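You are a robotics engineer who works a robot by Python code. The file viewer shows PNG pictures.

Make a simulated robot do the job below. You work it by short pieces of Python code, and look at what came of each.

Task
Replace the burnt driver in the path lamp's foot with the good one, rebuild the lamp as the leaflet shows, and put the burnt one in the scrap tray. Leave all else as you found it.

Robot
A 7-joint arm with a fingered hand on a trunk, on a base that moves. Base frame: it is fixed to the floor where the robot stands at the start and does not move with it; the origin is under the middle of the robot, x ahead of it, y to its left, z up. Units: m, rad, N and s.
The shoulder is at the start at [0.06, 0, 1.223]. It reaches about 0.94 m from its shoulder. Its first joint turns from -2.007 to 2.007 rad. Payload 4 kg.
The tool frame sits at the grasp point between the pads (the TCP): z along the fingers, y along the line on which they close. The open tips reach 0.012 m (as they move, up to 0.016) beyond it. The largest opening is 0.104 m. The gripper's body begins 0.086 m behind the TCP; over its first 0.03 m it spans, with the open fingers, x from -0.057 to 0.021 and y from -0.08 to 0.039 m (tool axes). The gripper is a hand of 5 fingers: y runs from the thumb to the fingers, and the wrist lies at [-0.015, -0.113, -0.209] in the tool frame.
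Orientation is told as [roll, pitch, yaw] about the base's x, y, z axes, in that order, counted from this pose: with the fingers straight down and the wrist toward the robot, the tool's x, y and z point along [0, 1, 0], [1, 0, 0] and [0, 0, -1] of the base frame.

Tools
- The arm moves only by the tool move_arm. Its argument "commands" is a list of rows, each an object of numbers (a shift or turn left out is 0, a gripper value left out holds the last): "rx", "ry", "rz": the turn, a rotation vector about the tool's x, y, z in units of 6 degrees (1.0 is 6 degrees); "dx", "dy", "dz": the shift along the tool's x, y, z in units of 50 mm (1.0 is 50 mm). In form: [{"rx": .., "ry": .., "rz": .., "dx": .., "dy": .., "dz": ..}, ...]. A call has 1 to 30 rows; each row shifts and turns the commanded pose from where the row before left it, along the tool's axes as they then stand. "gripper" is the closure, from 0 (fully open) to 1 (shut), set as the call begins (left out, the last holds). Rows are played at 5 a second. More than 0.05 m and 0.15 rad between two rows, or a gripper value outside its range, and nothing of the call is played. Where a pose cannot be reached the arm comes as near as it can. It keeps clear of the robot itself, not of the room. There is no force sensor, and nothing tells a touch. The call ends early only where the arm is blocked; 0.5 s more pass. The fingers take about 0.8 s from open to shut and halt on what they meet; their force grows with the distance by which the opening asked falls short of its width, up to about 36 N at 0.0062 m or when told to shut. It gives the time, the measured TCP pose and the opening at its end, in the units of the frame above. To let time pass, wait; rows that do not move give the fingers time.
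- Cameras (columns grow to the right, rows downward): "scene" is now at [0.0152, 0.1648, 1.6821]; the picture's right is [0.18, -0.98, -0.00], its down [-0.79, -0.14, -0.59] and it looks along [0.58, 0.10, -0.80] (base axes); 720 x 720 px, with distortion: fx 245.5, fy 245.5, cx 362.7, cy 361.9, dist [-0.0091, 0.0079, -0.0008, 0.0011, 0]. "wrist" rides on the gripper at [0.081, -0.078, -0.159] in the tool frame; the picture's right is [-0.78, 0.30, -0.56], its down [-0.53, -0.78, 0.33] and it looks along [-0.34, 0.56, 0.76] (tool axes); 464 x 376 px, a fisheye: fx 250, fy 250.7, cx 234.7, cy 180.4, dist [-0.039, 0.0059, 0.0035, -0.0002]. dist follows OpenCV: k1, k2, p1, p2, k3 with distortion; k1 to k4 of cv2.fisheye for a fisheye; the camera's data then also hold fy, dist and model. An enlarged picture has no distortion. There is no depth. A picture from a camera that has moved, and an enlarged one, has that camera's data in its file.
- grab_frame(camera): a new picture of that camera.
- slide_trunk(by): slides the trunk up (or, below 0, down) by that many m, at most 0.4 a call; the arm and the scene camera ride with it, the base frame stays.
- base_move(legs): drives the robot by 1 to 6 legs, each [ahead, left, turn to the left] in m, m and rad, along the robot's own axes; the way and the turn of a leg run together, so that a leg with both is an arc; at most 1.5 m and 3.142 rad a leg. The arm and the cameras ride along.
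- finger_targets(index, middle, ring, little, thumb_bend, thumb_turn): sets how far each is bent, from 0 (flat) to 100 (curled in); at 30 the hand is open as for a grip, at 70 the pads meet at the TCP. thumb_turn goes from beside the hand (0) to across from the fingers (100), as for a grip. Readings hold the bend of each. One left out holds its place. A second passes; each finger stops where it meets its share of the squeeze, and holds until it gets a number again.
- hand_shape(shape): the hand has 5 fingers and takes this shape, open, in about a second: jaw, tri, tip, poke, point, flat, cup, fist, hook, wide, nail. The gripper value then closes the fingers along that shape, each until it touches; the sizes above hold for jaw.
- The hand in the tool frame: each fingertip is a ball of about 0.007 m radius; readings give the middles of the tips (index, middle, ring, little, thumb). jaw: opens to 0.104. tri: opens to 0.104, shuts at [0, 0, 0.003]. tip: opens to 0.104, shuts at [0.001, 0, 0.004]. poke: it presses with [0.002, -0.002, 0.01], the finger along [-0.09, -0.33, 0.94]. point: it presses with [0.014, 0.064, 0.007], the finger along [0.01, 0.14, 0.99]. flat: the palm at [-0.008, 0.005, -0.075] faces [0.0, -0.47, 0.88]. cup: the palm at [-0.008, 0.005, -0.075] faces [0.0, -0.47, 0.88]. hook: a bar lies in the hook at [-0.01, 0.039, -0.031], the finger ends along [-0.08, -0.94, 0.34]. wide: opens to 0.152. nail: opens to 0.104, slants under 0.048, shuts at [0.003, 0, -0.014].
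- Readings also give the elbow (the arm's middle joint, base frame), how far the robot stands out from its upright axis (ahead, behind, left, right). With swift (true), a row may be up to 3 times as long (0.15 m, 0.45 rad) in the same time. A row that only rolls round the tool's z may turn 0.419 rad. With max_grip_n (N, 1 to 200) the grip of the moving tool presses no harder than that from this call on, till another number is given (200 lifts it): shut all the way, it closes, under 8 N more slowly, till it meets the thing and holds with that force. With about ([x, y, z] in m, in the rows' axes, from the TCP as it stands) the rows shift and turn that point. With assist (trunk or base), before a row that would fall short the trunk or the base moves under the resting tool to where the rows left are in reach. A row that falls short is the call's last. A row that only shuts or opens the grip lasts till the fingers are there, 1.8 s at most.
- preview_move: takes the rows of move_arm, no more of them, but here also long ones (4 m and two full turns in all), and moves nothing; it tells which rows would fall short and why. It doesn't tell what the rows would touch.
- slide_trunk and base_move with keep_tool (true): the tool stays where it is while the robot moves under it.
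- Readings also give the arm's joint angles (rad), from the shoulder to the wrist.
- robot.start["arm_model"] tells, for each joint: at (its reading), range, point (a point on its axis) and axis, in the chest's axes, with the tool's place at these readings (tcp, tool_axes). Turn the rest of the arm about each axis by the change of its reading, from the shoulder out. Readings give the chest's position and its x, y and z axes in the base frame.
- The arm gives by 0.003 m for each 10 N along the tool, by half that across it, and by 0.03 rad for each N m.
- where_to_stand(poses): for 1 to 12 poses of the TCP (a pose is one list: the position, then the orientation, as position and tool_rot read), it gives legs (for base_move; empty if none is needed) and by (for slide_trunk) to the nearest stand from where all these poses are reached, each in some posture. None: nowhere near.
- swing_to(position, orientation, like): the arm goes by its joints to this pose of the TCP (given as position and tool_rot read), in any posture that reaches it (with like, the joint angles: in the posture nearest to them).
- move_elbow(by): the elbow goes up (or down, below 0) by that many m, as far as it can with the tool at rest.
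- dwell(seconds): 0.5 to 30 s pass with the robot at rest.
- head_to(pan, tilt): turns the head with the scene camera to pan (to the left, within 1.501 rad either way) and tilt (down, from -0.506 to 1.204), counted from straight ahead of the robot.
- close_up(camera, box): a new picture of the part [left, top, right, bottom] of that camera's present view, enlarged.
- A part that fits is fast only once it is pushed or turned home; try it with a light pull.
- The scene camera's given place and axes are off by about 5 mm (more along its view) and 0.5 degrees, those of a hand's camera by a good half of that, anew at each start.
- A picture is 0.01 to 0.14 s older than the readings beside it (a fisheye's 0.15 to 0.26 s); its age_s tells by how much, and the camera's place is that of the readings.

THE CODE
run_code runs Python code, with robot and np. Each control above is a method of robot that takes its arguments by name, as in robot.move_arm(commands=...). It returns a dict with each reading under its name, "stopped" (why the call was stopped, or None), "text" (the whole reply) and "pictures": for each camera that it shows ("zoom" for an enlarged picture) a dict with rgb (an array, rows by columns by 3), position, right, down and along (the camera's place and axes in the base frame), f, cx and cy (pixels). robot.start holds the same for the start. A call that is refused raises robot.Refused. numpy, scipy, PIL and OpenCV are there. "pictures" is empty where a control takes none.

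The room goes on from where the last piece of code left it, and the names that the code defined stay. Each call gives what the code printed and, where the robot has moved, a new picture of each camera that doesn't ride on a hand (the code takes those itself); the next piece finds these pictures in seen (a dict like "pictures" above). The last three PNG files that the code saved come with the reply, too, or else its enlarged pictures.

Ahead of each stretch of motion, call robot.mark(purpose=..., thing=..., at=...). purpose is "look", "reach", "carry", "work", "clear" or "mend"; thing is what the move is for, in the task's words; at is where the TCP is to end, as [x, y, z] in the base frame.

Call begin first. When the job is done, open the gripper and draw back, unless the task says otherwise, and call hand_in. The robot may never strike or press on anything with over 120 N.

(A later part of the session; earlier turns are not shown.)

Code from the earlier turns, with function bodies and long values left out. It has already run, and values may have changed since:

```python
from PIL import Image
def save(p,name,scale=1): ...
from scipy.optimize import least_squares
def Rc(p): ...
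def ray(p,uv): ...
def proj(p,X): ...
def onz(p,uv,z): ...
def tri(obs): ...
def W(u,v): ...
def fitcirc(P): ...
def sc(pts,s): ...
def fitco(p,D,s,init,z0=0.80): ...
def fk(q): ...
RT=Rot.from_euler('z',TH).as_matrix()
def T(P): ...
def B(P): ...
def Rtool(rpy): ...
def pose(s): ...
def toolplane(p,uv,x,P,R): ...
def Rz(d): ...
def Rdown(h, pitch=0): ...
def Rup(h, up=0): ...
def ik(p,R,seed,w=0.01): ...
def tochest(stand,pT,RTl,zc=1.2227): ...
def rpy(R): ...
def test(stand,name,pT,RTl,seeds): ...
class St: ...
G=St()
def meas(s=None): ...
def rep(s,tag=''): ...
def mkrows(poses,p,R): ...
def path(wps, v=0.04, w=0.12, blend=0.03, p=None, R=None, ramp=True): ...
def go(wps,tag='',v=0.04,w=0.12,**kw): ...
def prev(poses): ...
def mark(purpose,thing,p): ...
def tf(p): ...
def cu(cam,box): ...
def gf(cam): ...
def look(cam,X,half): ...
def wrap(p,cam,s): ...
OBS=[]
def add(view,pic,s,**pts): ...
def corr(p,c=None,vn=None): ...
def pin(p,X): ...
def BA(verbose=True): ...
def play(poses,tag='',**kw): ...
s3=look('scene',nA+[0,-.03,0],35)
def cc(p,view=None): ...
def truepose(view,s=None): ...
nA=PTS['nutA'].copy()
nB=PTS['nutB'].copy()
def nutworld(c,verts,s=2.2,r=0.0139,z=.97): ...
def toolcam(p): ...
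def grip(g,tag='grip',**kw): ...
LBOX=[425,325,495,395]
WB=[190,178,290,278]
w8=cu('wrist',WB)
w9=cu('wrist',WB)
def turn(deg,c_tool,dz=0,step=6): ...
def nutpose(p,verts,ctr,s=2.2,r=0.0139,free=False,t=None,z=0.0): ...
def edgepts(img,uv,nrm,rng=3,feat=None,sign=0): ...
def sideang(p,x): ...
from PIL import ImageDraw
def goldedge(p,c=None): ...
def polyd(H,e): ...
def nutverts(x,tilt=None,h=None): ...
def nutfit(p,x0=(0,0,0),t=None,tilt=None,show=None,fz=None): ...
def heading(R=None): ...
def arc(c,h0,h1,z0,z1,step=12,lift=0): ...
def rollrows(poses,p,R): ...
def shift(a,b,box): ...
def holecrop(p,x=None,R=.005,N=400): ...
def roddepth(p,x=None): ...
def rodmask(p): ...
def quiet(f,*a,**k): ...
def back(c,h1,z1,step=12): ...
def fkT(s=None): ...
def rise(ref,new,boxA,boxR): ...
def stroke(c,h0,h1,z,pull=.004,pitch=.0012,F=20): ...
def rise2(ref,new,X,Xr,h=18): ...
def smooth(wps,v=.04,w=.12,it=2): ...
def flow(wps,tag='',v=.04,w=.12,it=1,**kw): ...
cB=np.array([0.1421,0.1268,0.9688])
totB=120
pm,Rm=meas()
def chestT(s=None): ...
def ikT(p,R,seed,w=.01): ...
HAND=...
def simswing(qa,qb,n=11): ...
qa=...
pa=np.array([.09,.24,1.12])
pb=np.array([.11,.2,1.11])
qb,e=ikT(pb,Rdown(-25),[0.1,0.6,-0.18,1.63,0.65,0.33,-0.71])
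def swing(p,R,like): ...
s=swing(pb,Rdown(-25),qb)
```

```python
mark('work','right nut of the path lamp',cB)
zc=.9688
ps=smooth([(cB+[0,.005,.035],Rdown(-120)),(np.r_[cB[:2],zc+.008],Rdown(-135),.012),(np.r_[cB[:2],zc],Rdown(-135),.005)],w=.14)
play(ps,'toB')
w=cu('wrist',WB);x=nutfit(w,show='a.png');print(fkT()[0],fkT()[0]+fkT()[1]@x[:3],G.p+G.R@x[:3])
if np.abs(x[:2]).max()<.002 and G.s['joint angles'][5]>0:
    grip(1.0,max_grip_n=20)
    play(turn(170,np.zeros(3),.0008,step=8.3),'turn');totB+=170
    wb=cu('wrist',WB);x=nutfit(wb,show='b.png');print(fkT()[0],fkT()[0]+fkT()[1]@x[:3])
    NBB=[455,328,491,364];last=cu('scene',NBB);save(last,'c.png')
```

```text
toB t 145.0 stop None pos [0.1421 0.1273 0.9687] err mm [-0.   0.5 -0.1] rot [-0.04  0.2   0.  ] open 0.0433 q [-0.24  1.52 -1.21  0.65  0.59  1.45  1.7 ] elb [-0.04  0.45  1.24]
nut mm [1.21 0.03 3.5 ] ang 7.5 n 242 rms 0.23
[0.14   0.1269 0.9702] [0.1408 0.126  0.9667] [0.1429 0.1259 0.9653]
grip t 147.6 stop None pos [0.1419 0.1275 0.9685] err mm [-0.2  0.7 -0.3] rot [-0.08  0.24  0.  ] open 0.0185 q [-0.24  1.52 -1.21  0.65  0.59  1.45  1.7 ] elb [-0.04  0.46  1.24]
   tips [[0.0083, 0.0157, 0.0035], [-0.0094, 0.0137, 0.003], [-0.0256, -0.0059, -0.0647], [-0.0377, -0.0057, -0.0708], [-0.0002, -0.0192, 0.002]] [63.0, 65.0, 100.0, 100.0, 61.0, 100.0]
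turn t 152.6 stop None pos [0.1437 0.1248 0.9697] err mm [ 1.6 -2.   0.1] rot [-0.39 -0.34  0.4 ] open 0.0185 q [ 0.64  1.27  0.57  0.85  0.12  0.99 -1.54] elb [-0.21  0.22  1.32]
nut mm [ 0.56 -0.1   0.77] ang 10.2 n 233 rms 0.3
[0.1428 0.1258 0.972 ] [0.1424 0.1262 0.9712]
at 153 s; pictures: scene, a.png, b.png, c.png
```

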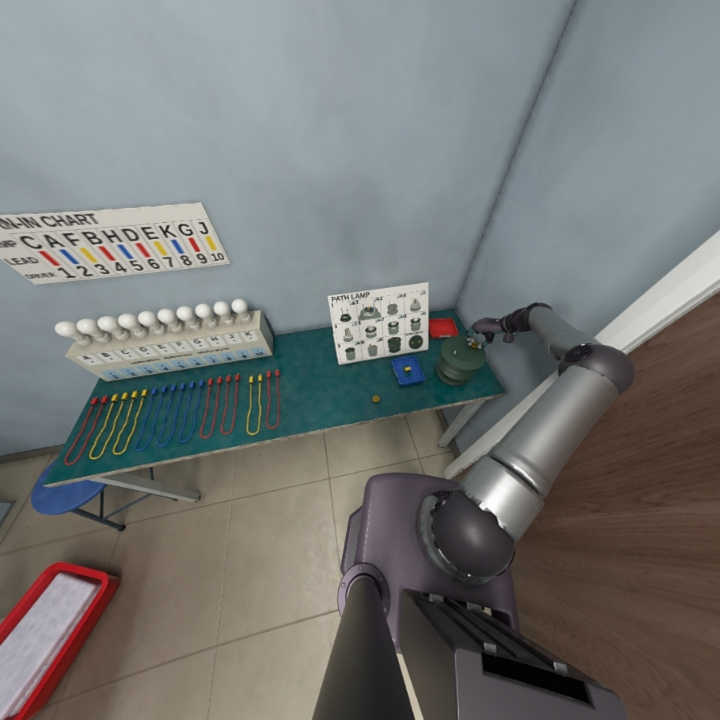

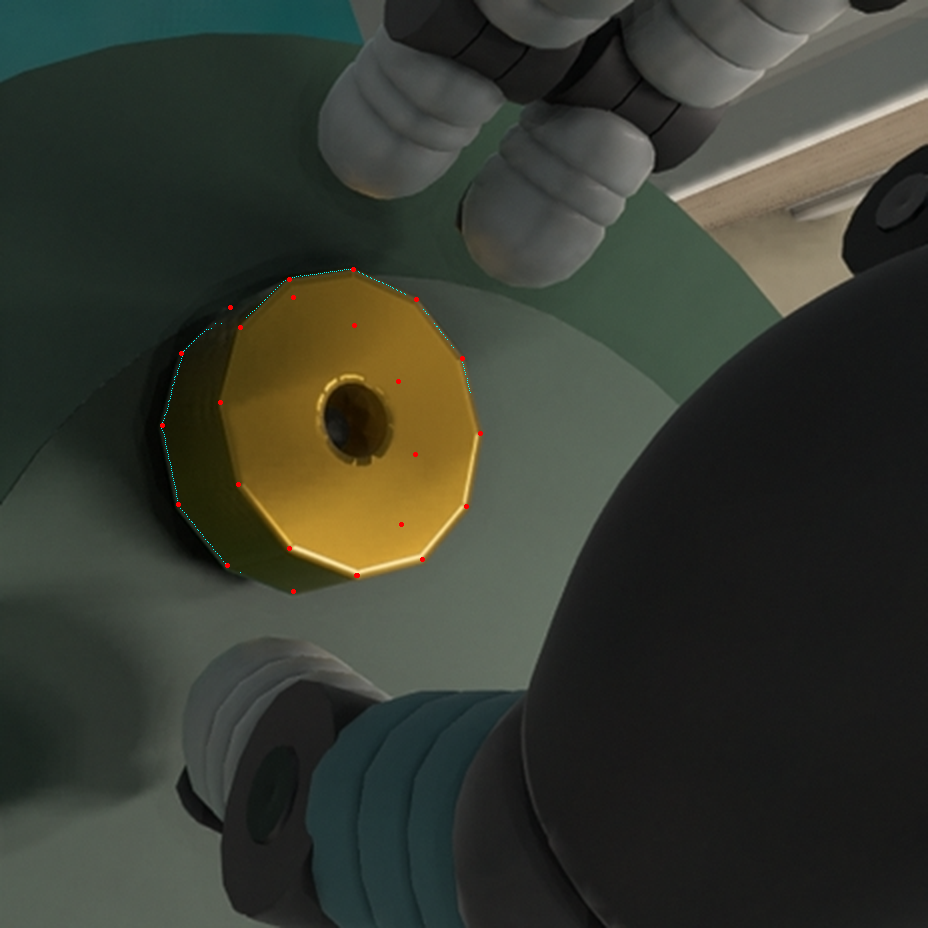

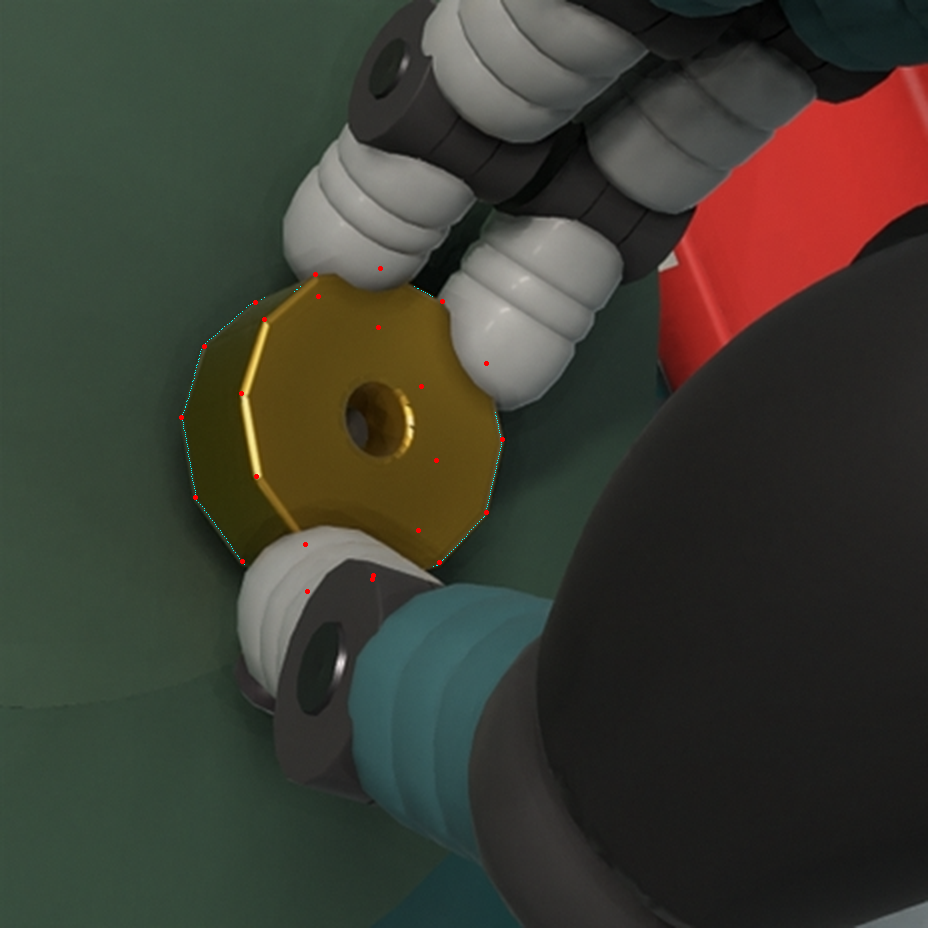

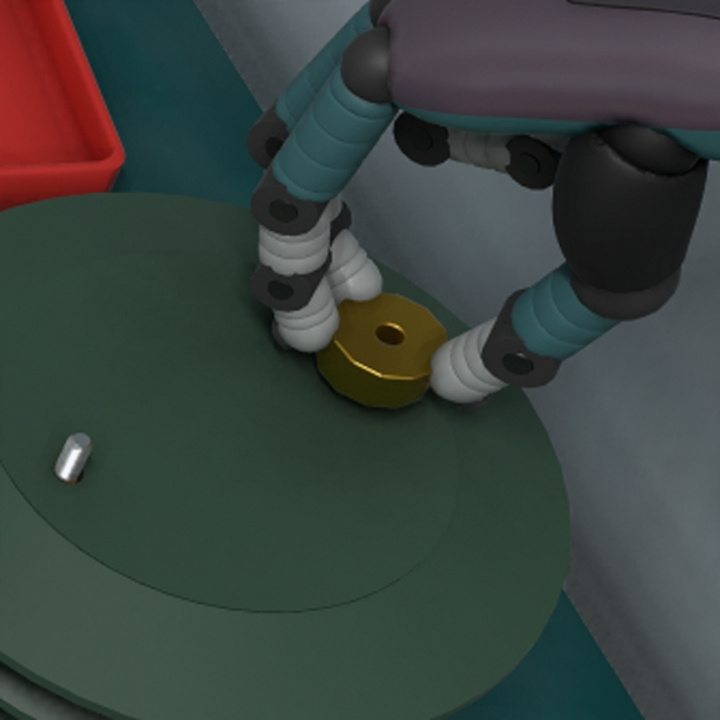

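```python
rodA=np.r_[nA[:2],.966];zc=.9678
for k in range(8):
    s=stroke(cB,-135,35,zc,pull=.004 if totB+168>1330 else 0,pitch=.001);totB+=168;zc+=.00047
    wb=cu('wrist',WB);x=nutfit(wb,show='a.png');new=cu('scene',NBB);r=rise2(last,new,nB+[0,0,totB/360e3],rodA);print('   total',totB,'nut',fkT()[0]+fkT()[1]@x[:3],'rise',r)
    Image.fromarray(np.hstack([last['rgb'],new['rgb']])).save('c.png');last=new
    if s is None or s['stopped'] or 'out of reach' in s['text'] or s['joint angles'][5]<0 or not(0.0<r<1.1):break
```

```text
back t 156.5 stop None pos [0.1437 0.1252 0.9672] err mm [ 1.6 -1.6 -0.6] rot [-0.36 -0.04  0.17] open 0.0425 q [-0.24  1.52 -1.22  0.65  0.61  1.44  1.7 ] elb [-0.04  0.46  1.24]
turn t 162.7 stop None pos [0.143  0.1258 0.9685] err mm [ 0.9 -1.   0.2] rot [0.05 0.03 0.4 ] open 0.0172 q [ 0.63  1.27  0.53  0.84  0.16  1.01 -1.56] elb [-0.21  0.22  1.32]
nut mm [ 0.12  0.26 -2.37] ang 16.5 n 246 rms 0.42
   total 458 nut [0.1419 0.1259 0.9731] rise 0.42
back t 167.4 stop None pos [0.1412 0.127  0.9686] err mm [-0.9  0.2  0.3] rot [-0.36  0.04  0.12] open 0.0434 q [-0.24  1.54 -1.24  0.65  0.63  1.45  1.69] elb [-0.04  0.46  1.23]
turn t 173.3 stop None pos [0.1463 0.1227 0.9692] err mm [ 4.2 -4.1  0.5] rot [-0.38 -0.26 -0.17] open 0.0181 q [ 0.62  1.26  0.51  0.85  0.19  0.99 -1.57] elb [-0.21  0.23  1.33]
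nut mm [ 2.75 -0.11 -2.16] ang 29.3 n 238 rms 0.37
   total 626 nut [0.1409 0.1272 0.9721] rise 0.48
back t 178.1 stop None pos [0.1417 0.1268 0.9661] err mm [-0.4  0.  -2.6] rot [-0.2  0.2  0.4] open 0.0417 q [-0.24  1.54 -1.25  0.65  0.63  1.44  1.68] elb [-0.04  0.46  1.23]
turn t 184.6 stop None pos [0.1431 0.1258 0.9673] err mm [ 1.  -1.  -1.9] rot [-0.1  -0.35  0.23] open 0.0182 q [ 0.61  1.26  0.47  0.85  0.24  1.   -1.59] elb [-0.21  0.23  1.33]
nut mm [ 0.1  -0.21 -3.89] ang 13.5 n 242 rms 0.47
   total 794 nut [0.1416 0.1267 0.9735] rise 0.43
back t 189.4 stop None pos [0.1426 0.1268 0.9668] err mm [ 0.5  0.  -2.4] rot [-0.24 -0.08  0.4 ] open 0.0433 q [-0.25  1.54 -1.27  0.66  0.66  1.45  1.68] elb [-0.04  0.46  1.23]
turn t 195.7 stop None pos [0.1419 0.1259 0.9668] err mm [-0.2 -0.9 -2.9] rot [-0.05 -0.32  0.51] open 0.0183 q [ 0.59  1.25  0.43  0.84  0.28  1.01 -1.61] elb [-0.2   0.23  1.33]
nut mm [ 0.62  0.56 -3.88] ang 20.2 n 245 rms 0.44
   total 962 nut [0.1417 0.1272 0.9728] rise 0.48
back t 200.6 stop None pos [0.1429 0.1266 0.967 ] err mm [ 0.8 -0.2 -2.7] rot [-0.12  0.36  0.46] open 0.0431 q [-0.24  1.55 -1.28  0.65  0.66  1.46  1.68] elb [-0.04  0.46  1.23]
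turn t 206.6 stop None pos [0.1447 0.1242 0.9694] err mm [ 2.6 -2.6 -0.8] rot [-0.37 -0.47  0.05] open 0.0181 q [ 0.57  1.24  0.39  0.85  0.33  1.   -1.63] elb [-0.2   0.23  1.34]
nut mm [ 2.52  0.13 -3.78] ang 0.8 n 241 rms 0.33
   total 1130 nut [0.141  0.1278 0.9732] rise 0.44
back t 211.4 stop None pos [0.1426 0.1265 0.9672] err mm [ 0.5 -0.3 -2.9] rot [-0.24  0.08  0.17] open 0.0437 q [-0.25  1.55 -1.29  0.65  0.68  1.46  1.68] elb [-0.04  0.46  1.23]
turn t 217.4 stop None pos [0.1425 0.1263 0.9685] err mm [ 0.4 -0.5 -2.1] rot [0.01 0.08 0.57] open 0.0185 q [ 0.56  1.24  0.35  0.84  0.36  1.03 -1.64] elb [-0.19  0.24  1.34]
nut mm [-0.04  0.56 -4.59] ang 11.5 n 245 rms 0.39
   total 1298 nut [0.1416 0.1265 0.9743] rise 0.53
back t 222.3 stop None pos [0.1412 0.1269 0.9677] err mm [-0.9  0.1 -2.9] rot [-0.24  0.4   0.52] open 0.0424 q [-0.25  1.56 -1.31  0.65  0.7   1.46  1.67] elb [-0.04  0.46  1.23]
turn t 228.4 stop None pos [0.1423 0.1255 0.9718] err mm [ 0.2 -1.3 -3.3] rot [ 0.1  -0.14  0.46] open 0.018 q [ 0.54  1.23  0.3   0.84  0.42  1.04 -1.66] elb [-0.19  0.24  1.34]
nut mm [ 0.63 -0.07 -5.21] ang 15.1 n 251 rms 0.23
   total 1466 nut [0.1404 0.1264 0.9773] rise 2.79
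at 228 s; pictures: scene, a.png, c.png
```

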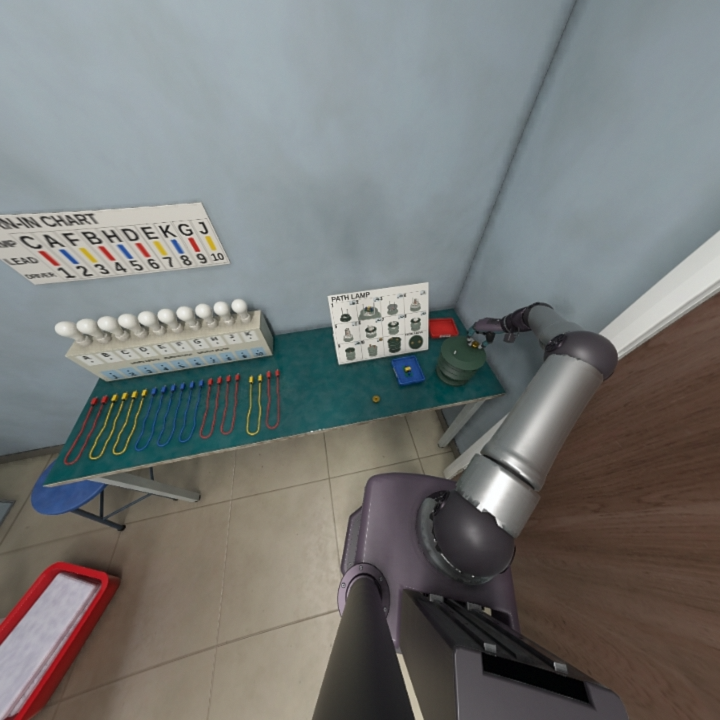

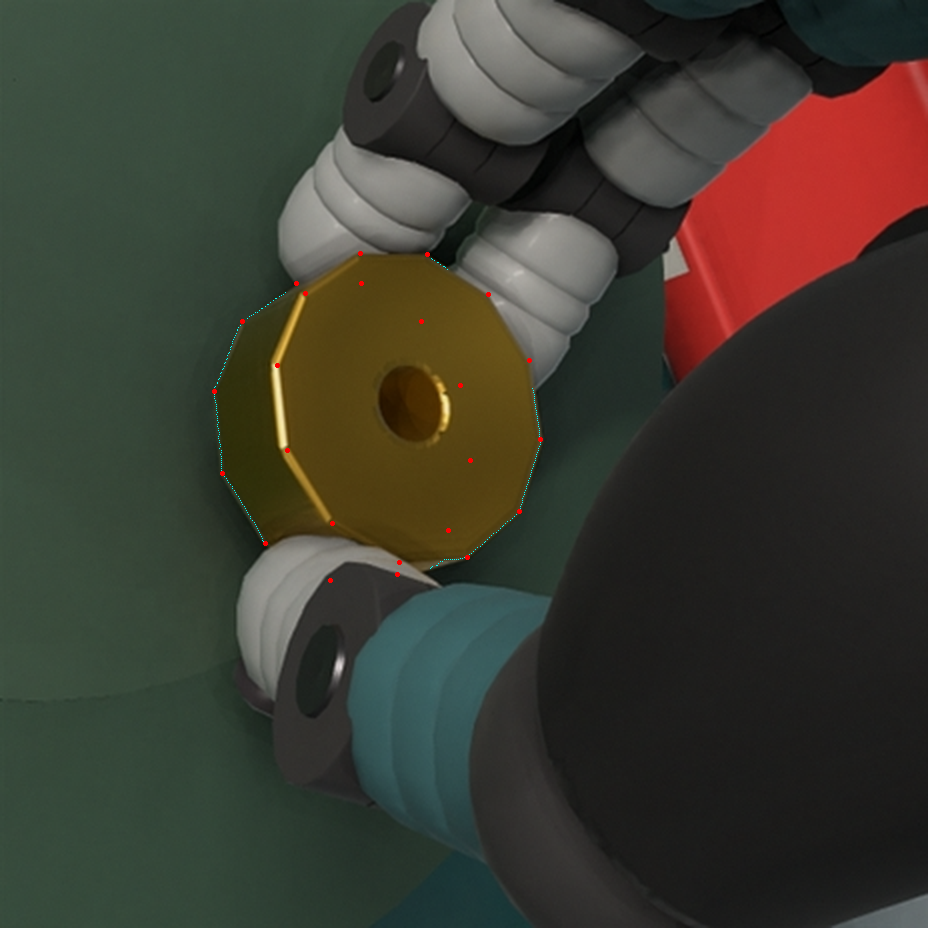

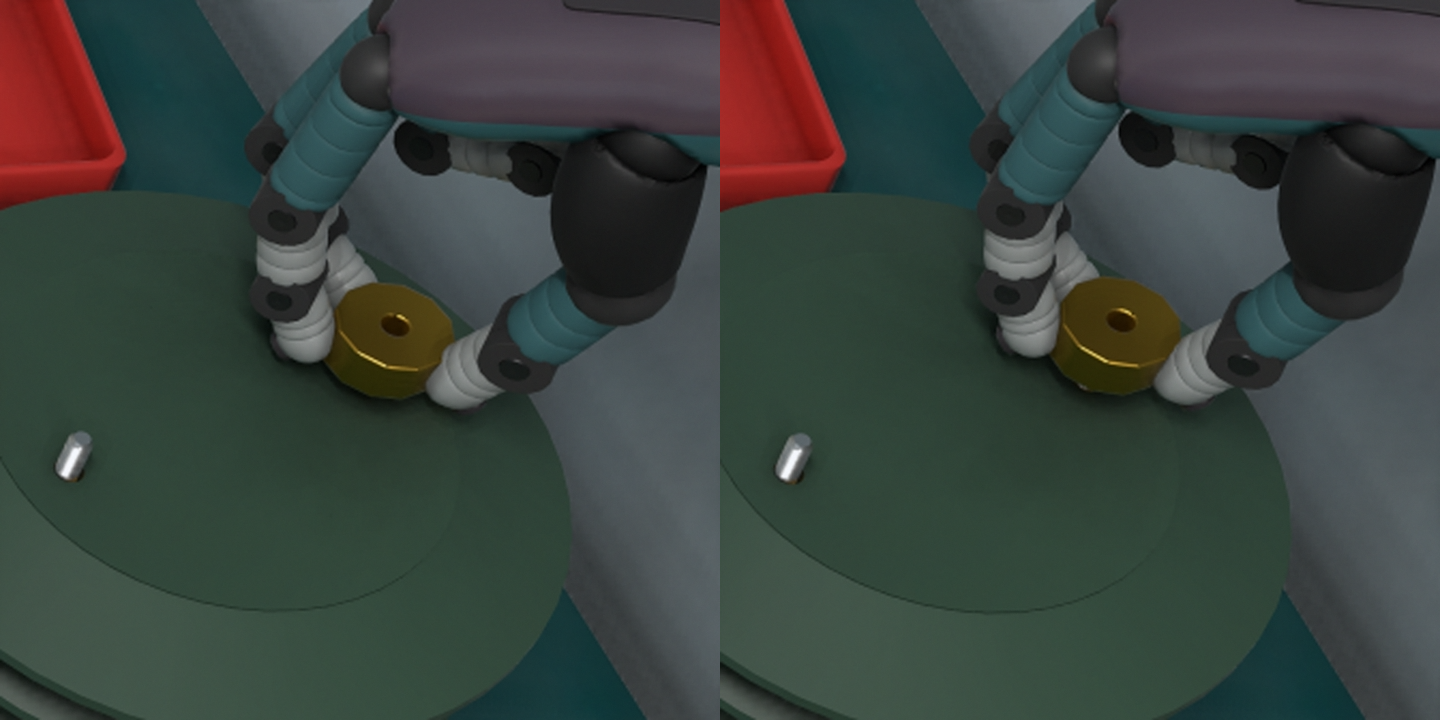

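```python
G.p=G.p+[0,0,-.0025];G.R=Rz(.4)@G.R
PB=np.array([0.185,0.655,0.8150])
mark('carry','right nut of the path lamp',PB)
flow([(G.p+[0,0,.03],None,.015),([.12,.33,1.01],Rdown(20)),([.16,.60,.90],Rdown(10)),(PB+[0,0,.02],Rdown(10),.025),(PB,Rdown(10),.006)],'place')
print(fkT()[0]);save(cu('wrist',WB),'a.png',2);sl=cu('scene',LBOX);save(sl,'b.png',1.5)
```

```text
place t 233.7 stop None pos [0.1848 0.6552 0.8148] err mm [-0.2  0.2 -0.2] rot [-0.05  0.28 -0.1 ] open 0.0168 q [-0.23  1.33  0.55  1.49  0.83 -0.44 -1.25] elb [-0.05  0.46  1.31]
[0.1832 0.6541 0.8154]
at 234 s; pictures: scene, a.png, b.png
```

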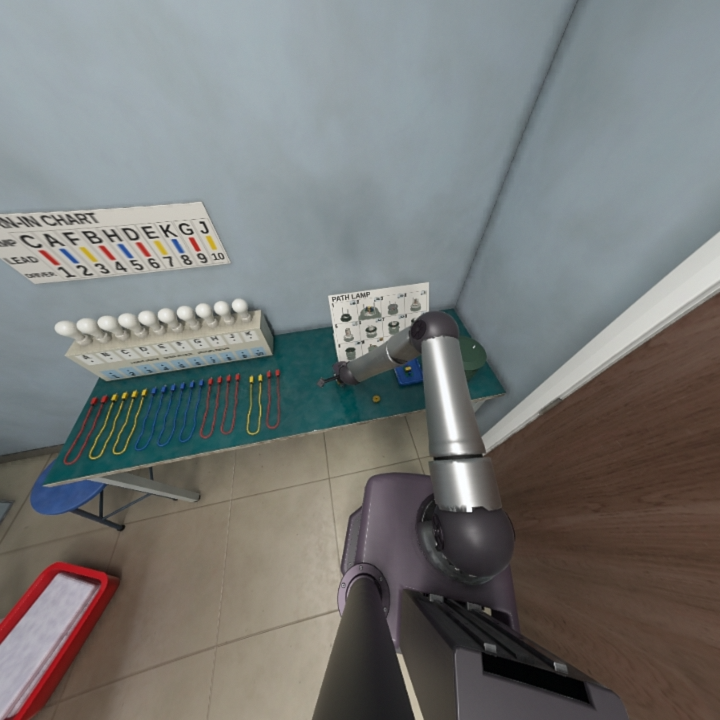

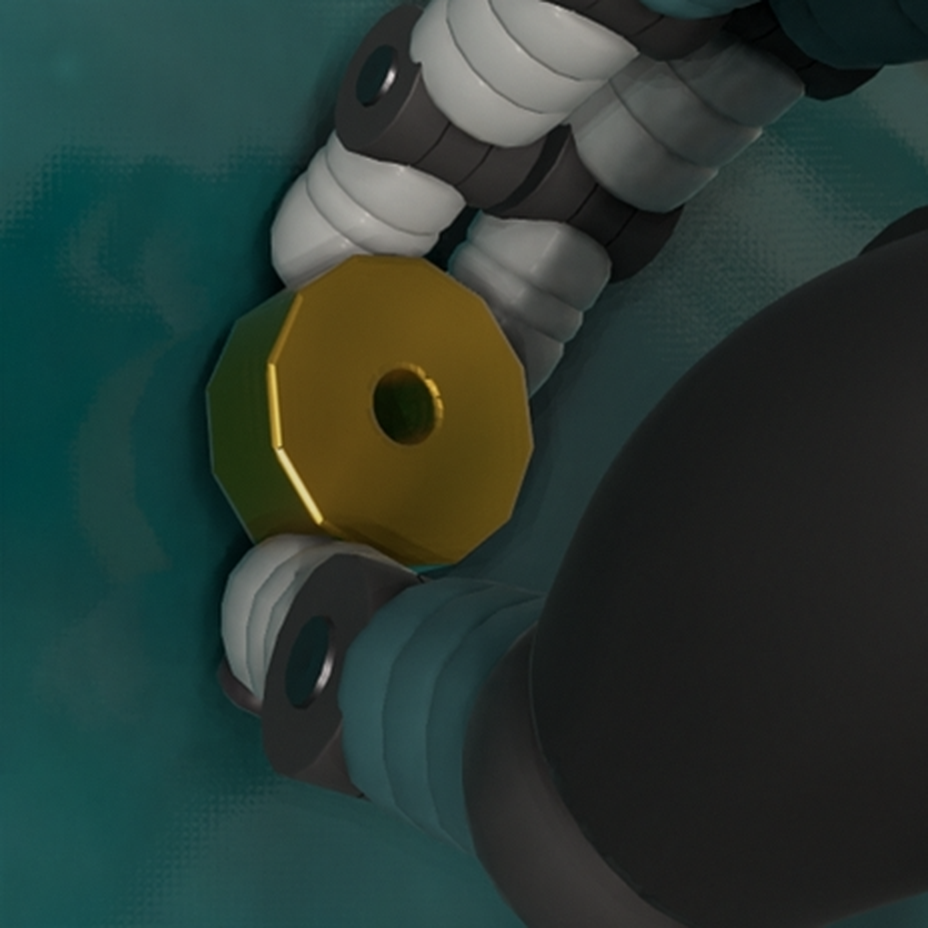

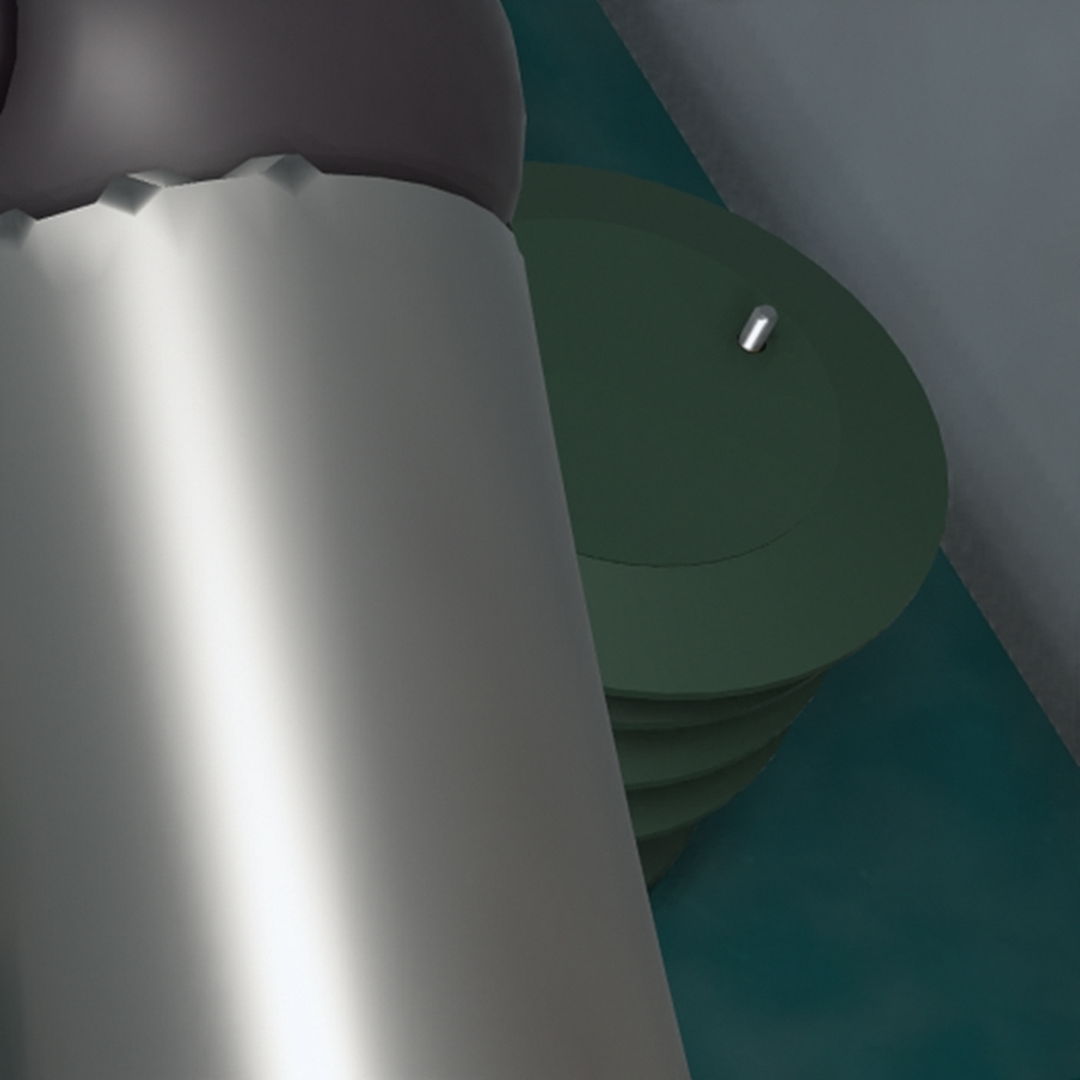

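```python
mark('clear','right nut of the path lamp',[.15,.62,.92])
grip(0.72,'open',max_grip_n=36)
wpb=cu('wrist',WB);xb=nutfit(wpb,show='b.png');nutB_tab=fkT()[0]+fkT()[1]@xb[:3];print(nutB_tab)
flow([(G.p+[0,0,.03],None,.02),([.10,.60,1.0],Rdown(0))],'up',gripper=.45)
mark('reach','roof of the path lamp',[.06,.2,.94])
def ft(**k):
    s=robot.finger_targets(**k);G.s=s;print(s['bend'],s['fingertips'],s['opening'],s['stopped']);return s
ft(index=50,middle=50,ring=50,little=50,thumb_bend=80)
h80=cu('wrist',[170,130,350,310]);save(h80,'a.png',2)
```

```text
open t 235.2 stop None pos [0.1848 0.655  0.8148] err mm [-0.2 -0.  -0.2] rot [-0.05  0.28 -0.1 ] open 0.0288 q [-0.23  1.33  0.55  1.49  0.83 -0.44 -1.25] elb [-0.05  0.45  1.31]
   tips [[0.0093, 0.0206, 0.0044], [-0.0082, 0.0214, 0.0041], [-0.0252, -0.0063, -0.0568], [-0.0367, -0.0088, -0.0642], [-0.0001, -0.0226, 0.0029]] [59.0, 59.0, 96.0, 98.0, 58.0, 100.0]
nut mm [-0.79  0.45  0.36] ang 16.6 n 334 rms 1.26
[0.1838 0.6534 0.8151]
up t 237.5 stop None pos [0.0992 0.5998 0.9979] err mm [-0.8 -0.2 -2.1] rot [ 0.    0.06 -0.01] open 0.0558 q [-0.07  0.72  0.63  1.99  1.21 -0.46 -1.27] elb [-0.17  0.43  1.48]
[50.0, 50.0, 72.0, 76.0, 80.0, 100.0] [[0.0056, 0.0328, 0.0038], [-0.0108, 0.0343, 0.0043], [-0.027, 0.0153, -0.0166], [-0.0385, 0.0067, -0.03], [0.0064, 0.0111, -0.0051]] 0.0095 None
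at 239 s; pictures: scene, b.png, a.png
```

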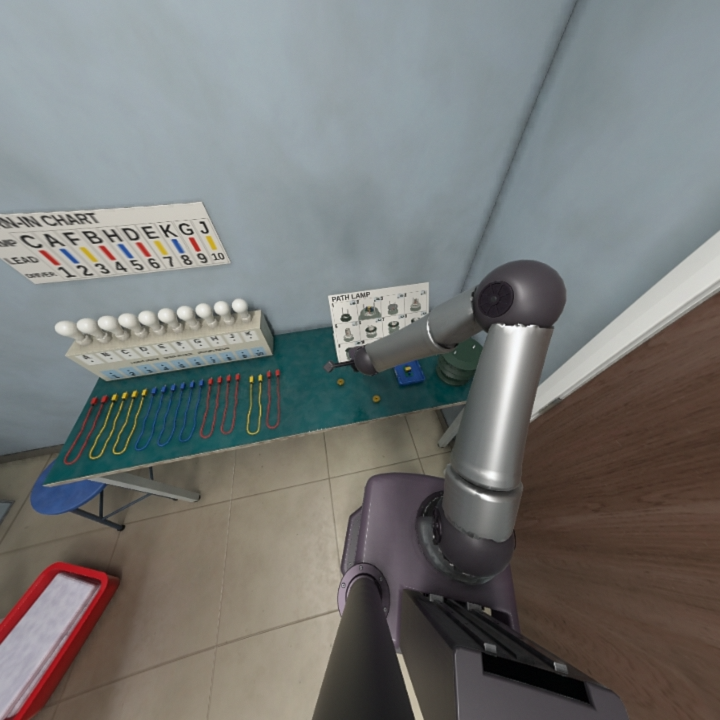

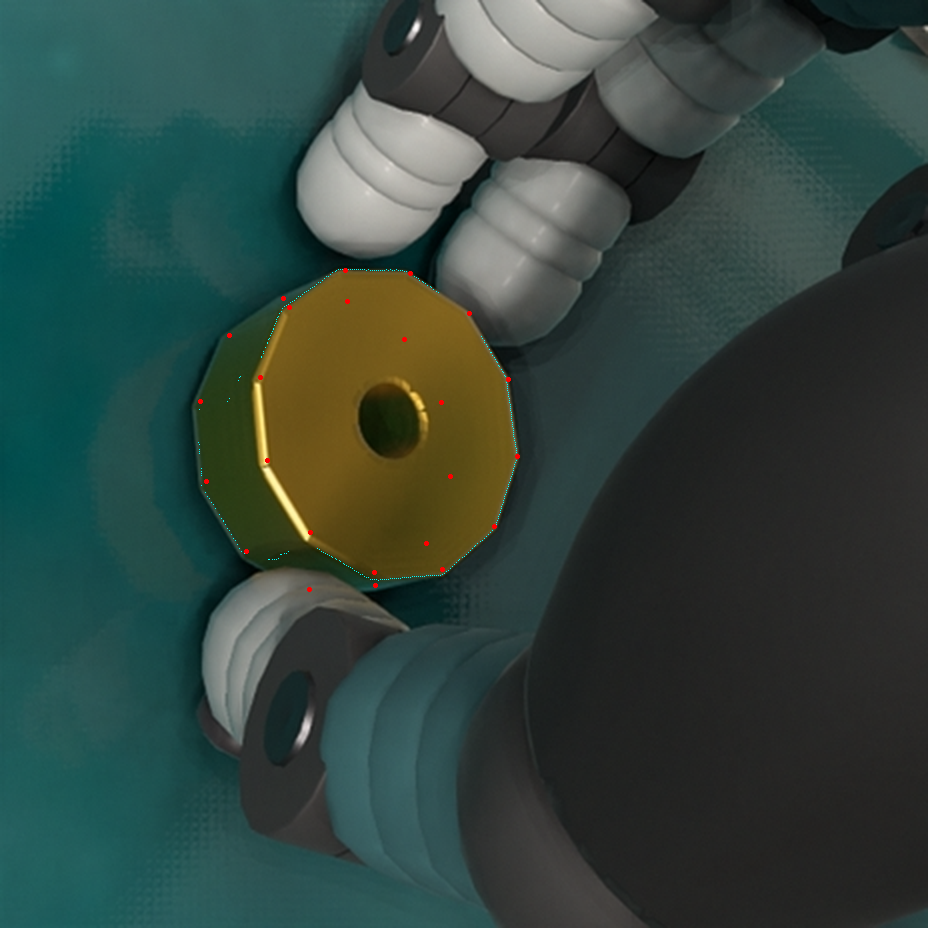

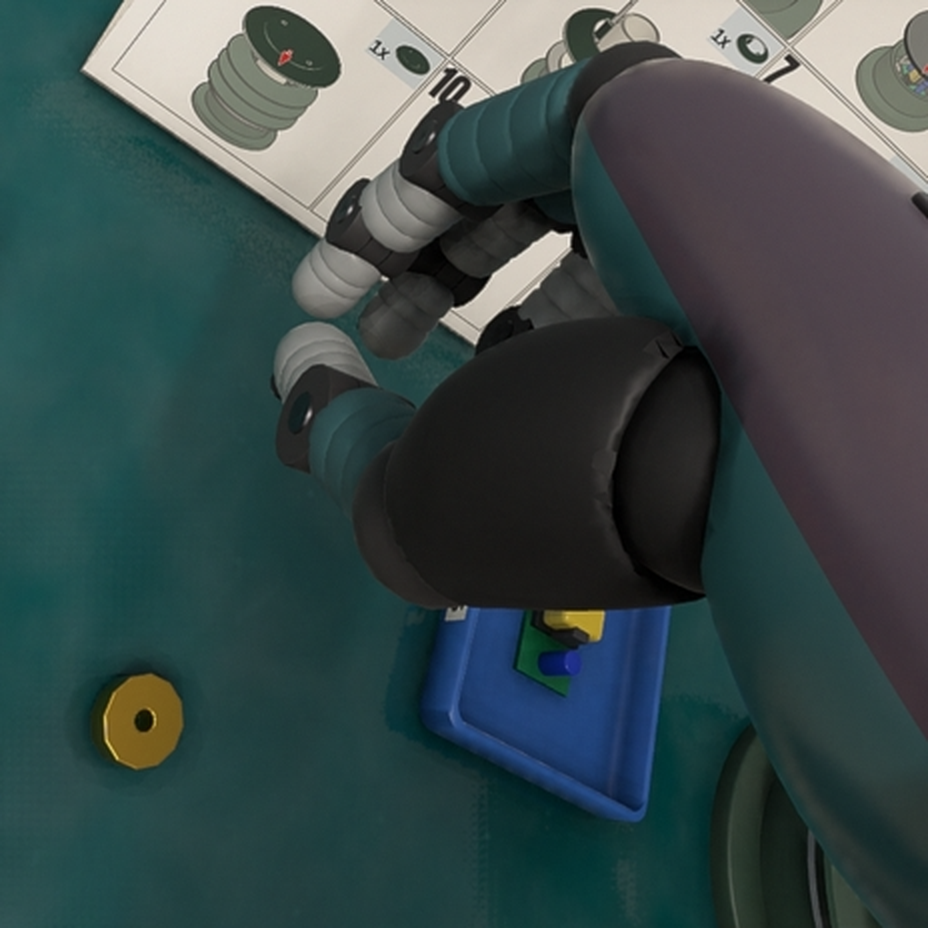

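```python
ft(index=48,middle=48,ring=48,little=48,thumb_bend=84)
h84=cu('wrist',[180,130,300,250]);save(h84,'a.png',2.2)
def tp_(p,uv,s,x):
    t=toolcam(p);d=ray(t,sc(uv,s));o=t['position'];return o+d*(x-o[0])/d[0]
print('b50',tp_(h80,(345,213),2,.0146),tp_(h80,(427,137),2,.0155))
print('b63',tp_(w9,(420,75),2.2,.0178),w9['s']['fingertips'][0])
print('b58',tp_(w8,(449,10),2.2,.0178),w8['s']['fingertips'][0])
print('thumb IP 80',tp_(h80,(303,412),2,.0164),' at 61',tp_(w9,(336,714),2.2,.0114))
```

```text
[48.0, 48.0, 48.0, 59.0, 84.0, 100.0] [[0.0064, 0.0355, 0.0038], [-0.0113, 0.0353, 0.0037], [-0.0273, 0.0362, -0.0006], [-0.0396, 0.0255, -0.0138], [0.007, 0.017, -0.0097]] 0.008 None
b50 [ 0.0146  0.037  -0.0134] [ 0.0155  0.0429 -0.0361]
b63 [ 0.0178  0.0231 -0.0117] [0.0088, 0.0159, 0.004]
b58 [ 0.0178  0.0295 -0.0125] [0.0088, 0.0226, 0.0042]
thumb IP 80 [ 0.0164 -0.0101 -0.0283]  at 61 [ 0.0114 -0.0299 -0.0222]
at 240 s; pictures: scene, a.png
```

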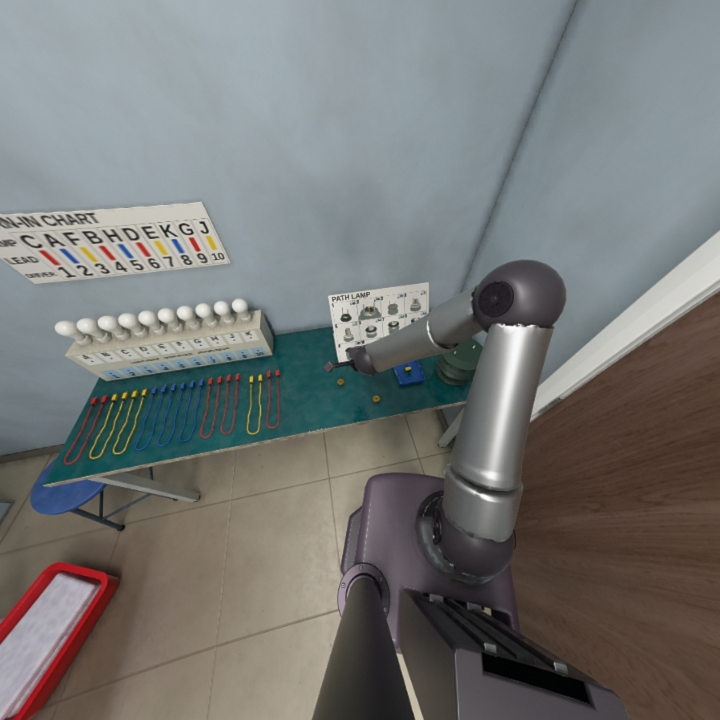

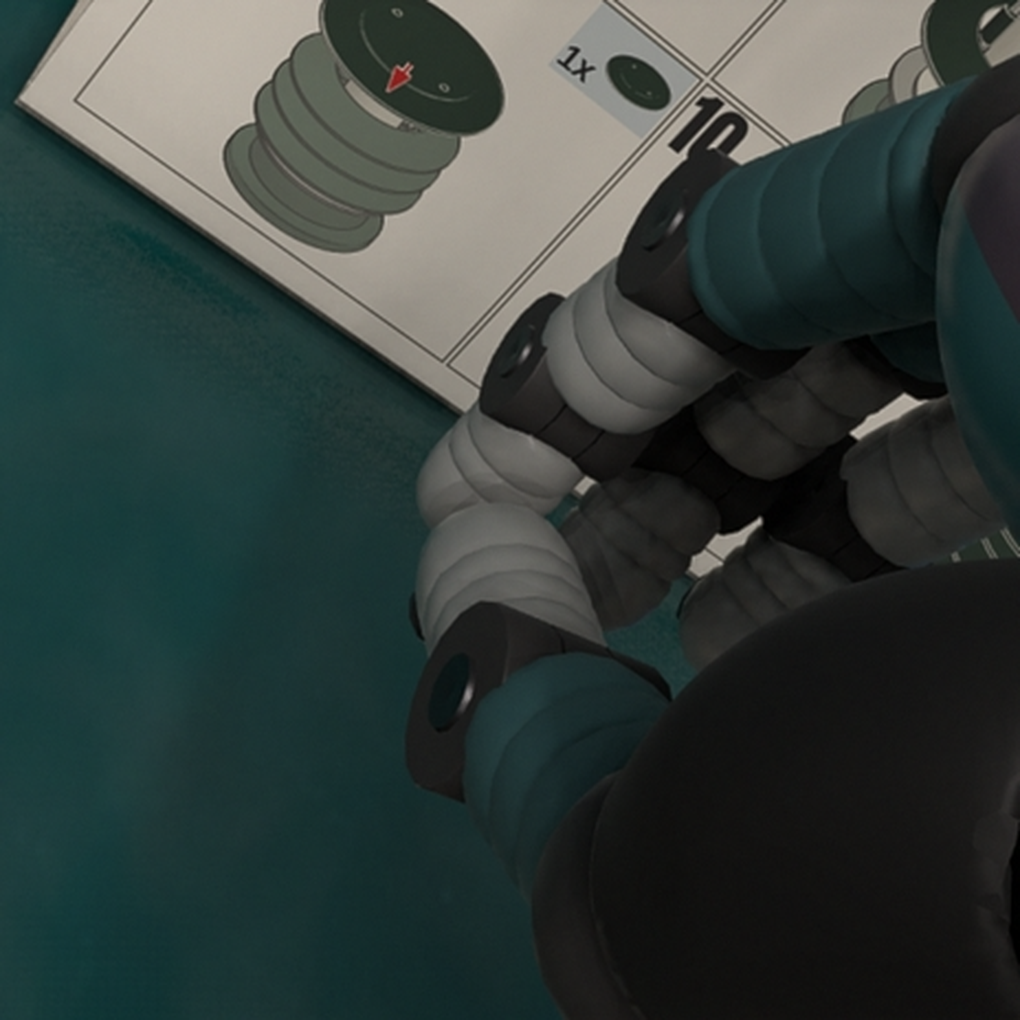

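```python
def circ(c,r,a,Rm=None):
    L=np.c_[r*np.cos(a),r*np.sin(a),0*a];return (L if Rm is None else L@Rm.T)+c
def overlay(p,curves,name,s=1.5,c=None,box=None):
    c=c or corr(p);im=Image.fromarray(p['rgb']).resize((int(p['rgb'].shape[1]*s),int(p['rgb'].shape[0]*s)),Image.LANCZOS);d=ImageDraw.Draw(im)
    cols=['red','yellow','cyan','magenta','orange','white']
    for i,cv in enumerate(curves):
        cv=np.atleast_2d(cv)
        for q in np.atleast_2d(proj(c,cv))*s+(s-1)/2:
            if len(cv)>6:d.point(tuple(q),fill=cols[i%6])
            else:d.line([q[0]-4,q[1],q[0]+4,q[1]],fill=cols[i%6]);d.line([q[0],q[1]-4,q[0],q[1]+4],fill=cols[i%6])
    if box:im=im.crop(box)
    im.save(name)
c_=cc(s3,'S3');ctr=(nA+nB)/2;print(ctr)
def rz(c,pts,s,ctr,z0):
    def res(x):
        P=onz(c,sc(pts,s),x[1]);return np.linalg.norm(P[:,:2]-ctr[:2],axis=1)-x[0]
    o=least_squares(res,[.08,z0]);return o.x,np.round(o.fun*1e3,1)
print('roof low',rz(c_,[(180,618),(260,735),(400,835),(600,883),(720,865),(810,795)],1.5,ctr,.94))
print('roof far up',rz(c_,[(166,545),(190,452),(260,390),(350,355),(760,465),(830,545),(865,670)],1.5,ctr,.94))
print('top',rz(c_,[(302,570),(350,650),(450,722),(590,749),(680,733)],1.5,ctr,.958))
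print('l3 low',rz(c_,[(200,690),(300,805),(430,880),(580,913),(680,895)],1.5,ctr,.92))
AA=np.radians(np.arange(0,360,2.))
overlay(s3,[circ(np.r_[ctr[:2],z],r,AA) for r,z in((.085,.9405),(.0548,.9585),(.080,.9185),(.080,.8915),(.080,.8645))],'a.png',c=c_)
overlay(Wa_:=OBS[18][1],[circ(np.r_[ctr[:2],z],r,AA) for r,z in((.085,.9405),(.0548,.9585),(.080,.9185),(.080,.8915),(.080,.8645))],'b.png',s=2.4,c=cc(Wa_,'W1'))
```

```text
[0.1375 0.1675 0.9699]
roof low (array([0.085 , 0.9411]), array([-0.7, -1.9, -0.2,  1.6,  2. , -0.8]))
roof far up (array([0.0857, 0.9432]), array([ 0. ,  0.7, -0.5, -0.8,  0.4,  0.7, -0.5]))
top (array([0.0566, 0.9542]), array([-0.4, -0.5,  0.4, -0.1,  0.6]))
l3 low (array([0.0857, 0.9315]), array([-3.4, -1.7,  0.8,  3. ,  1.2]))
at 240 s; pictures: a.png, b.png
```

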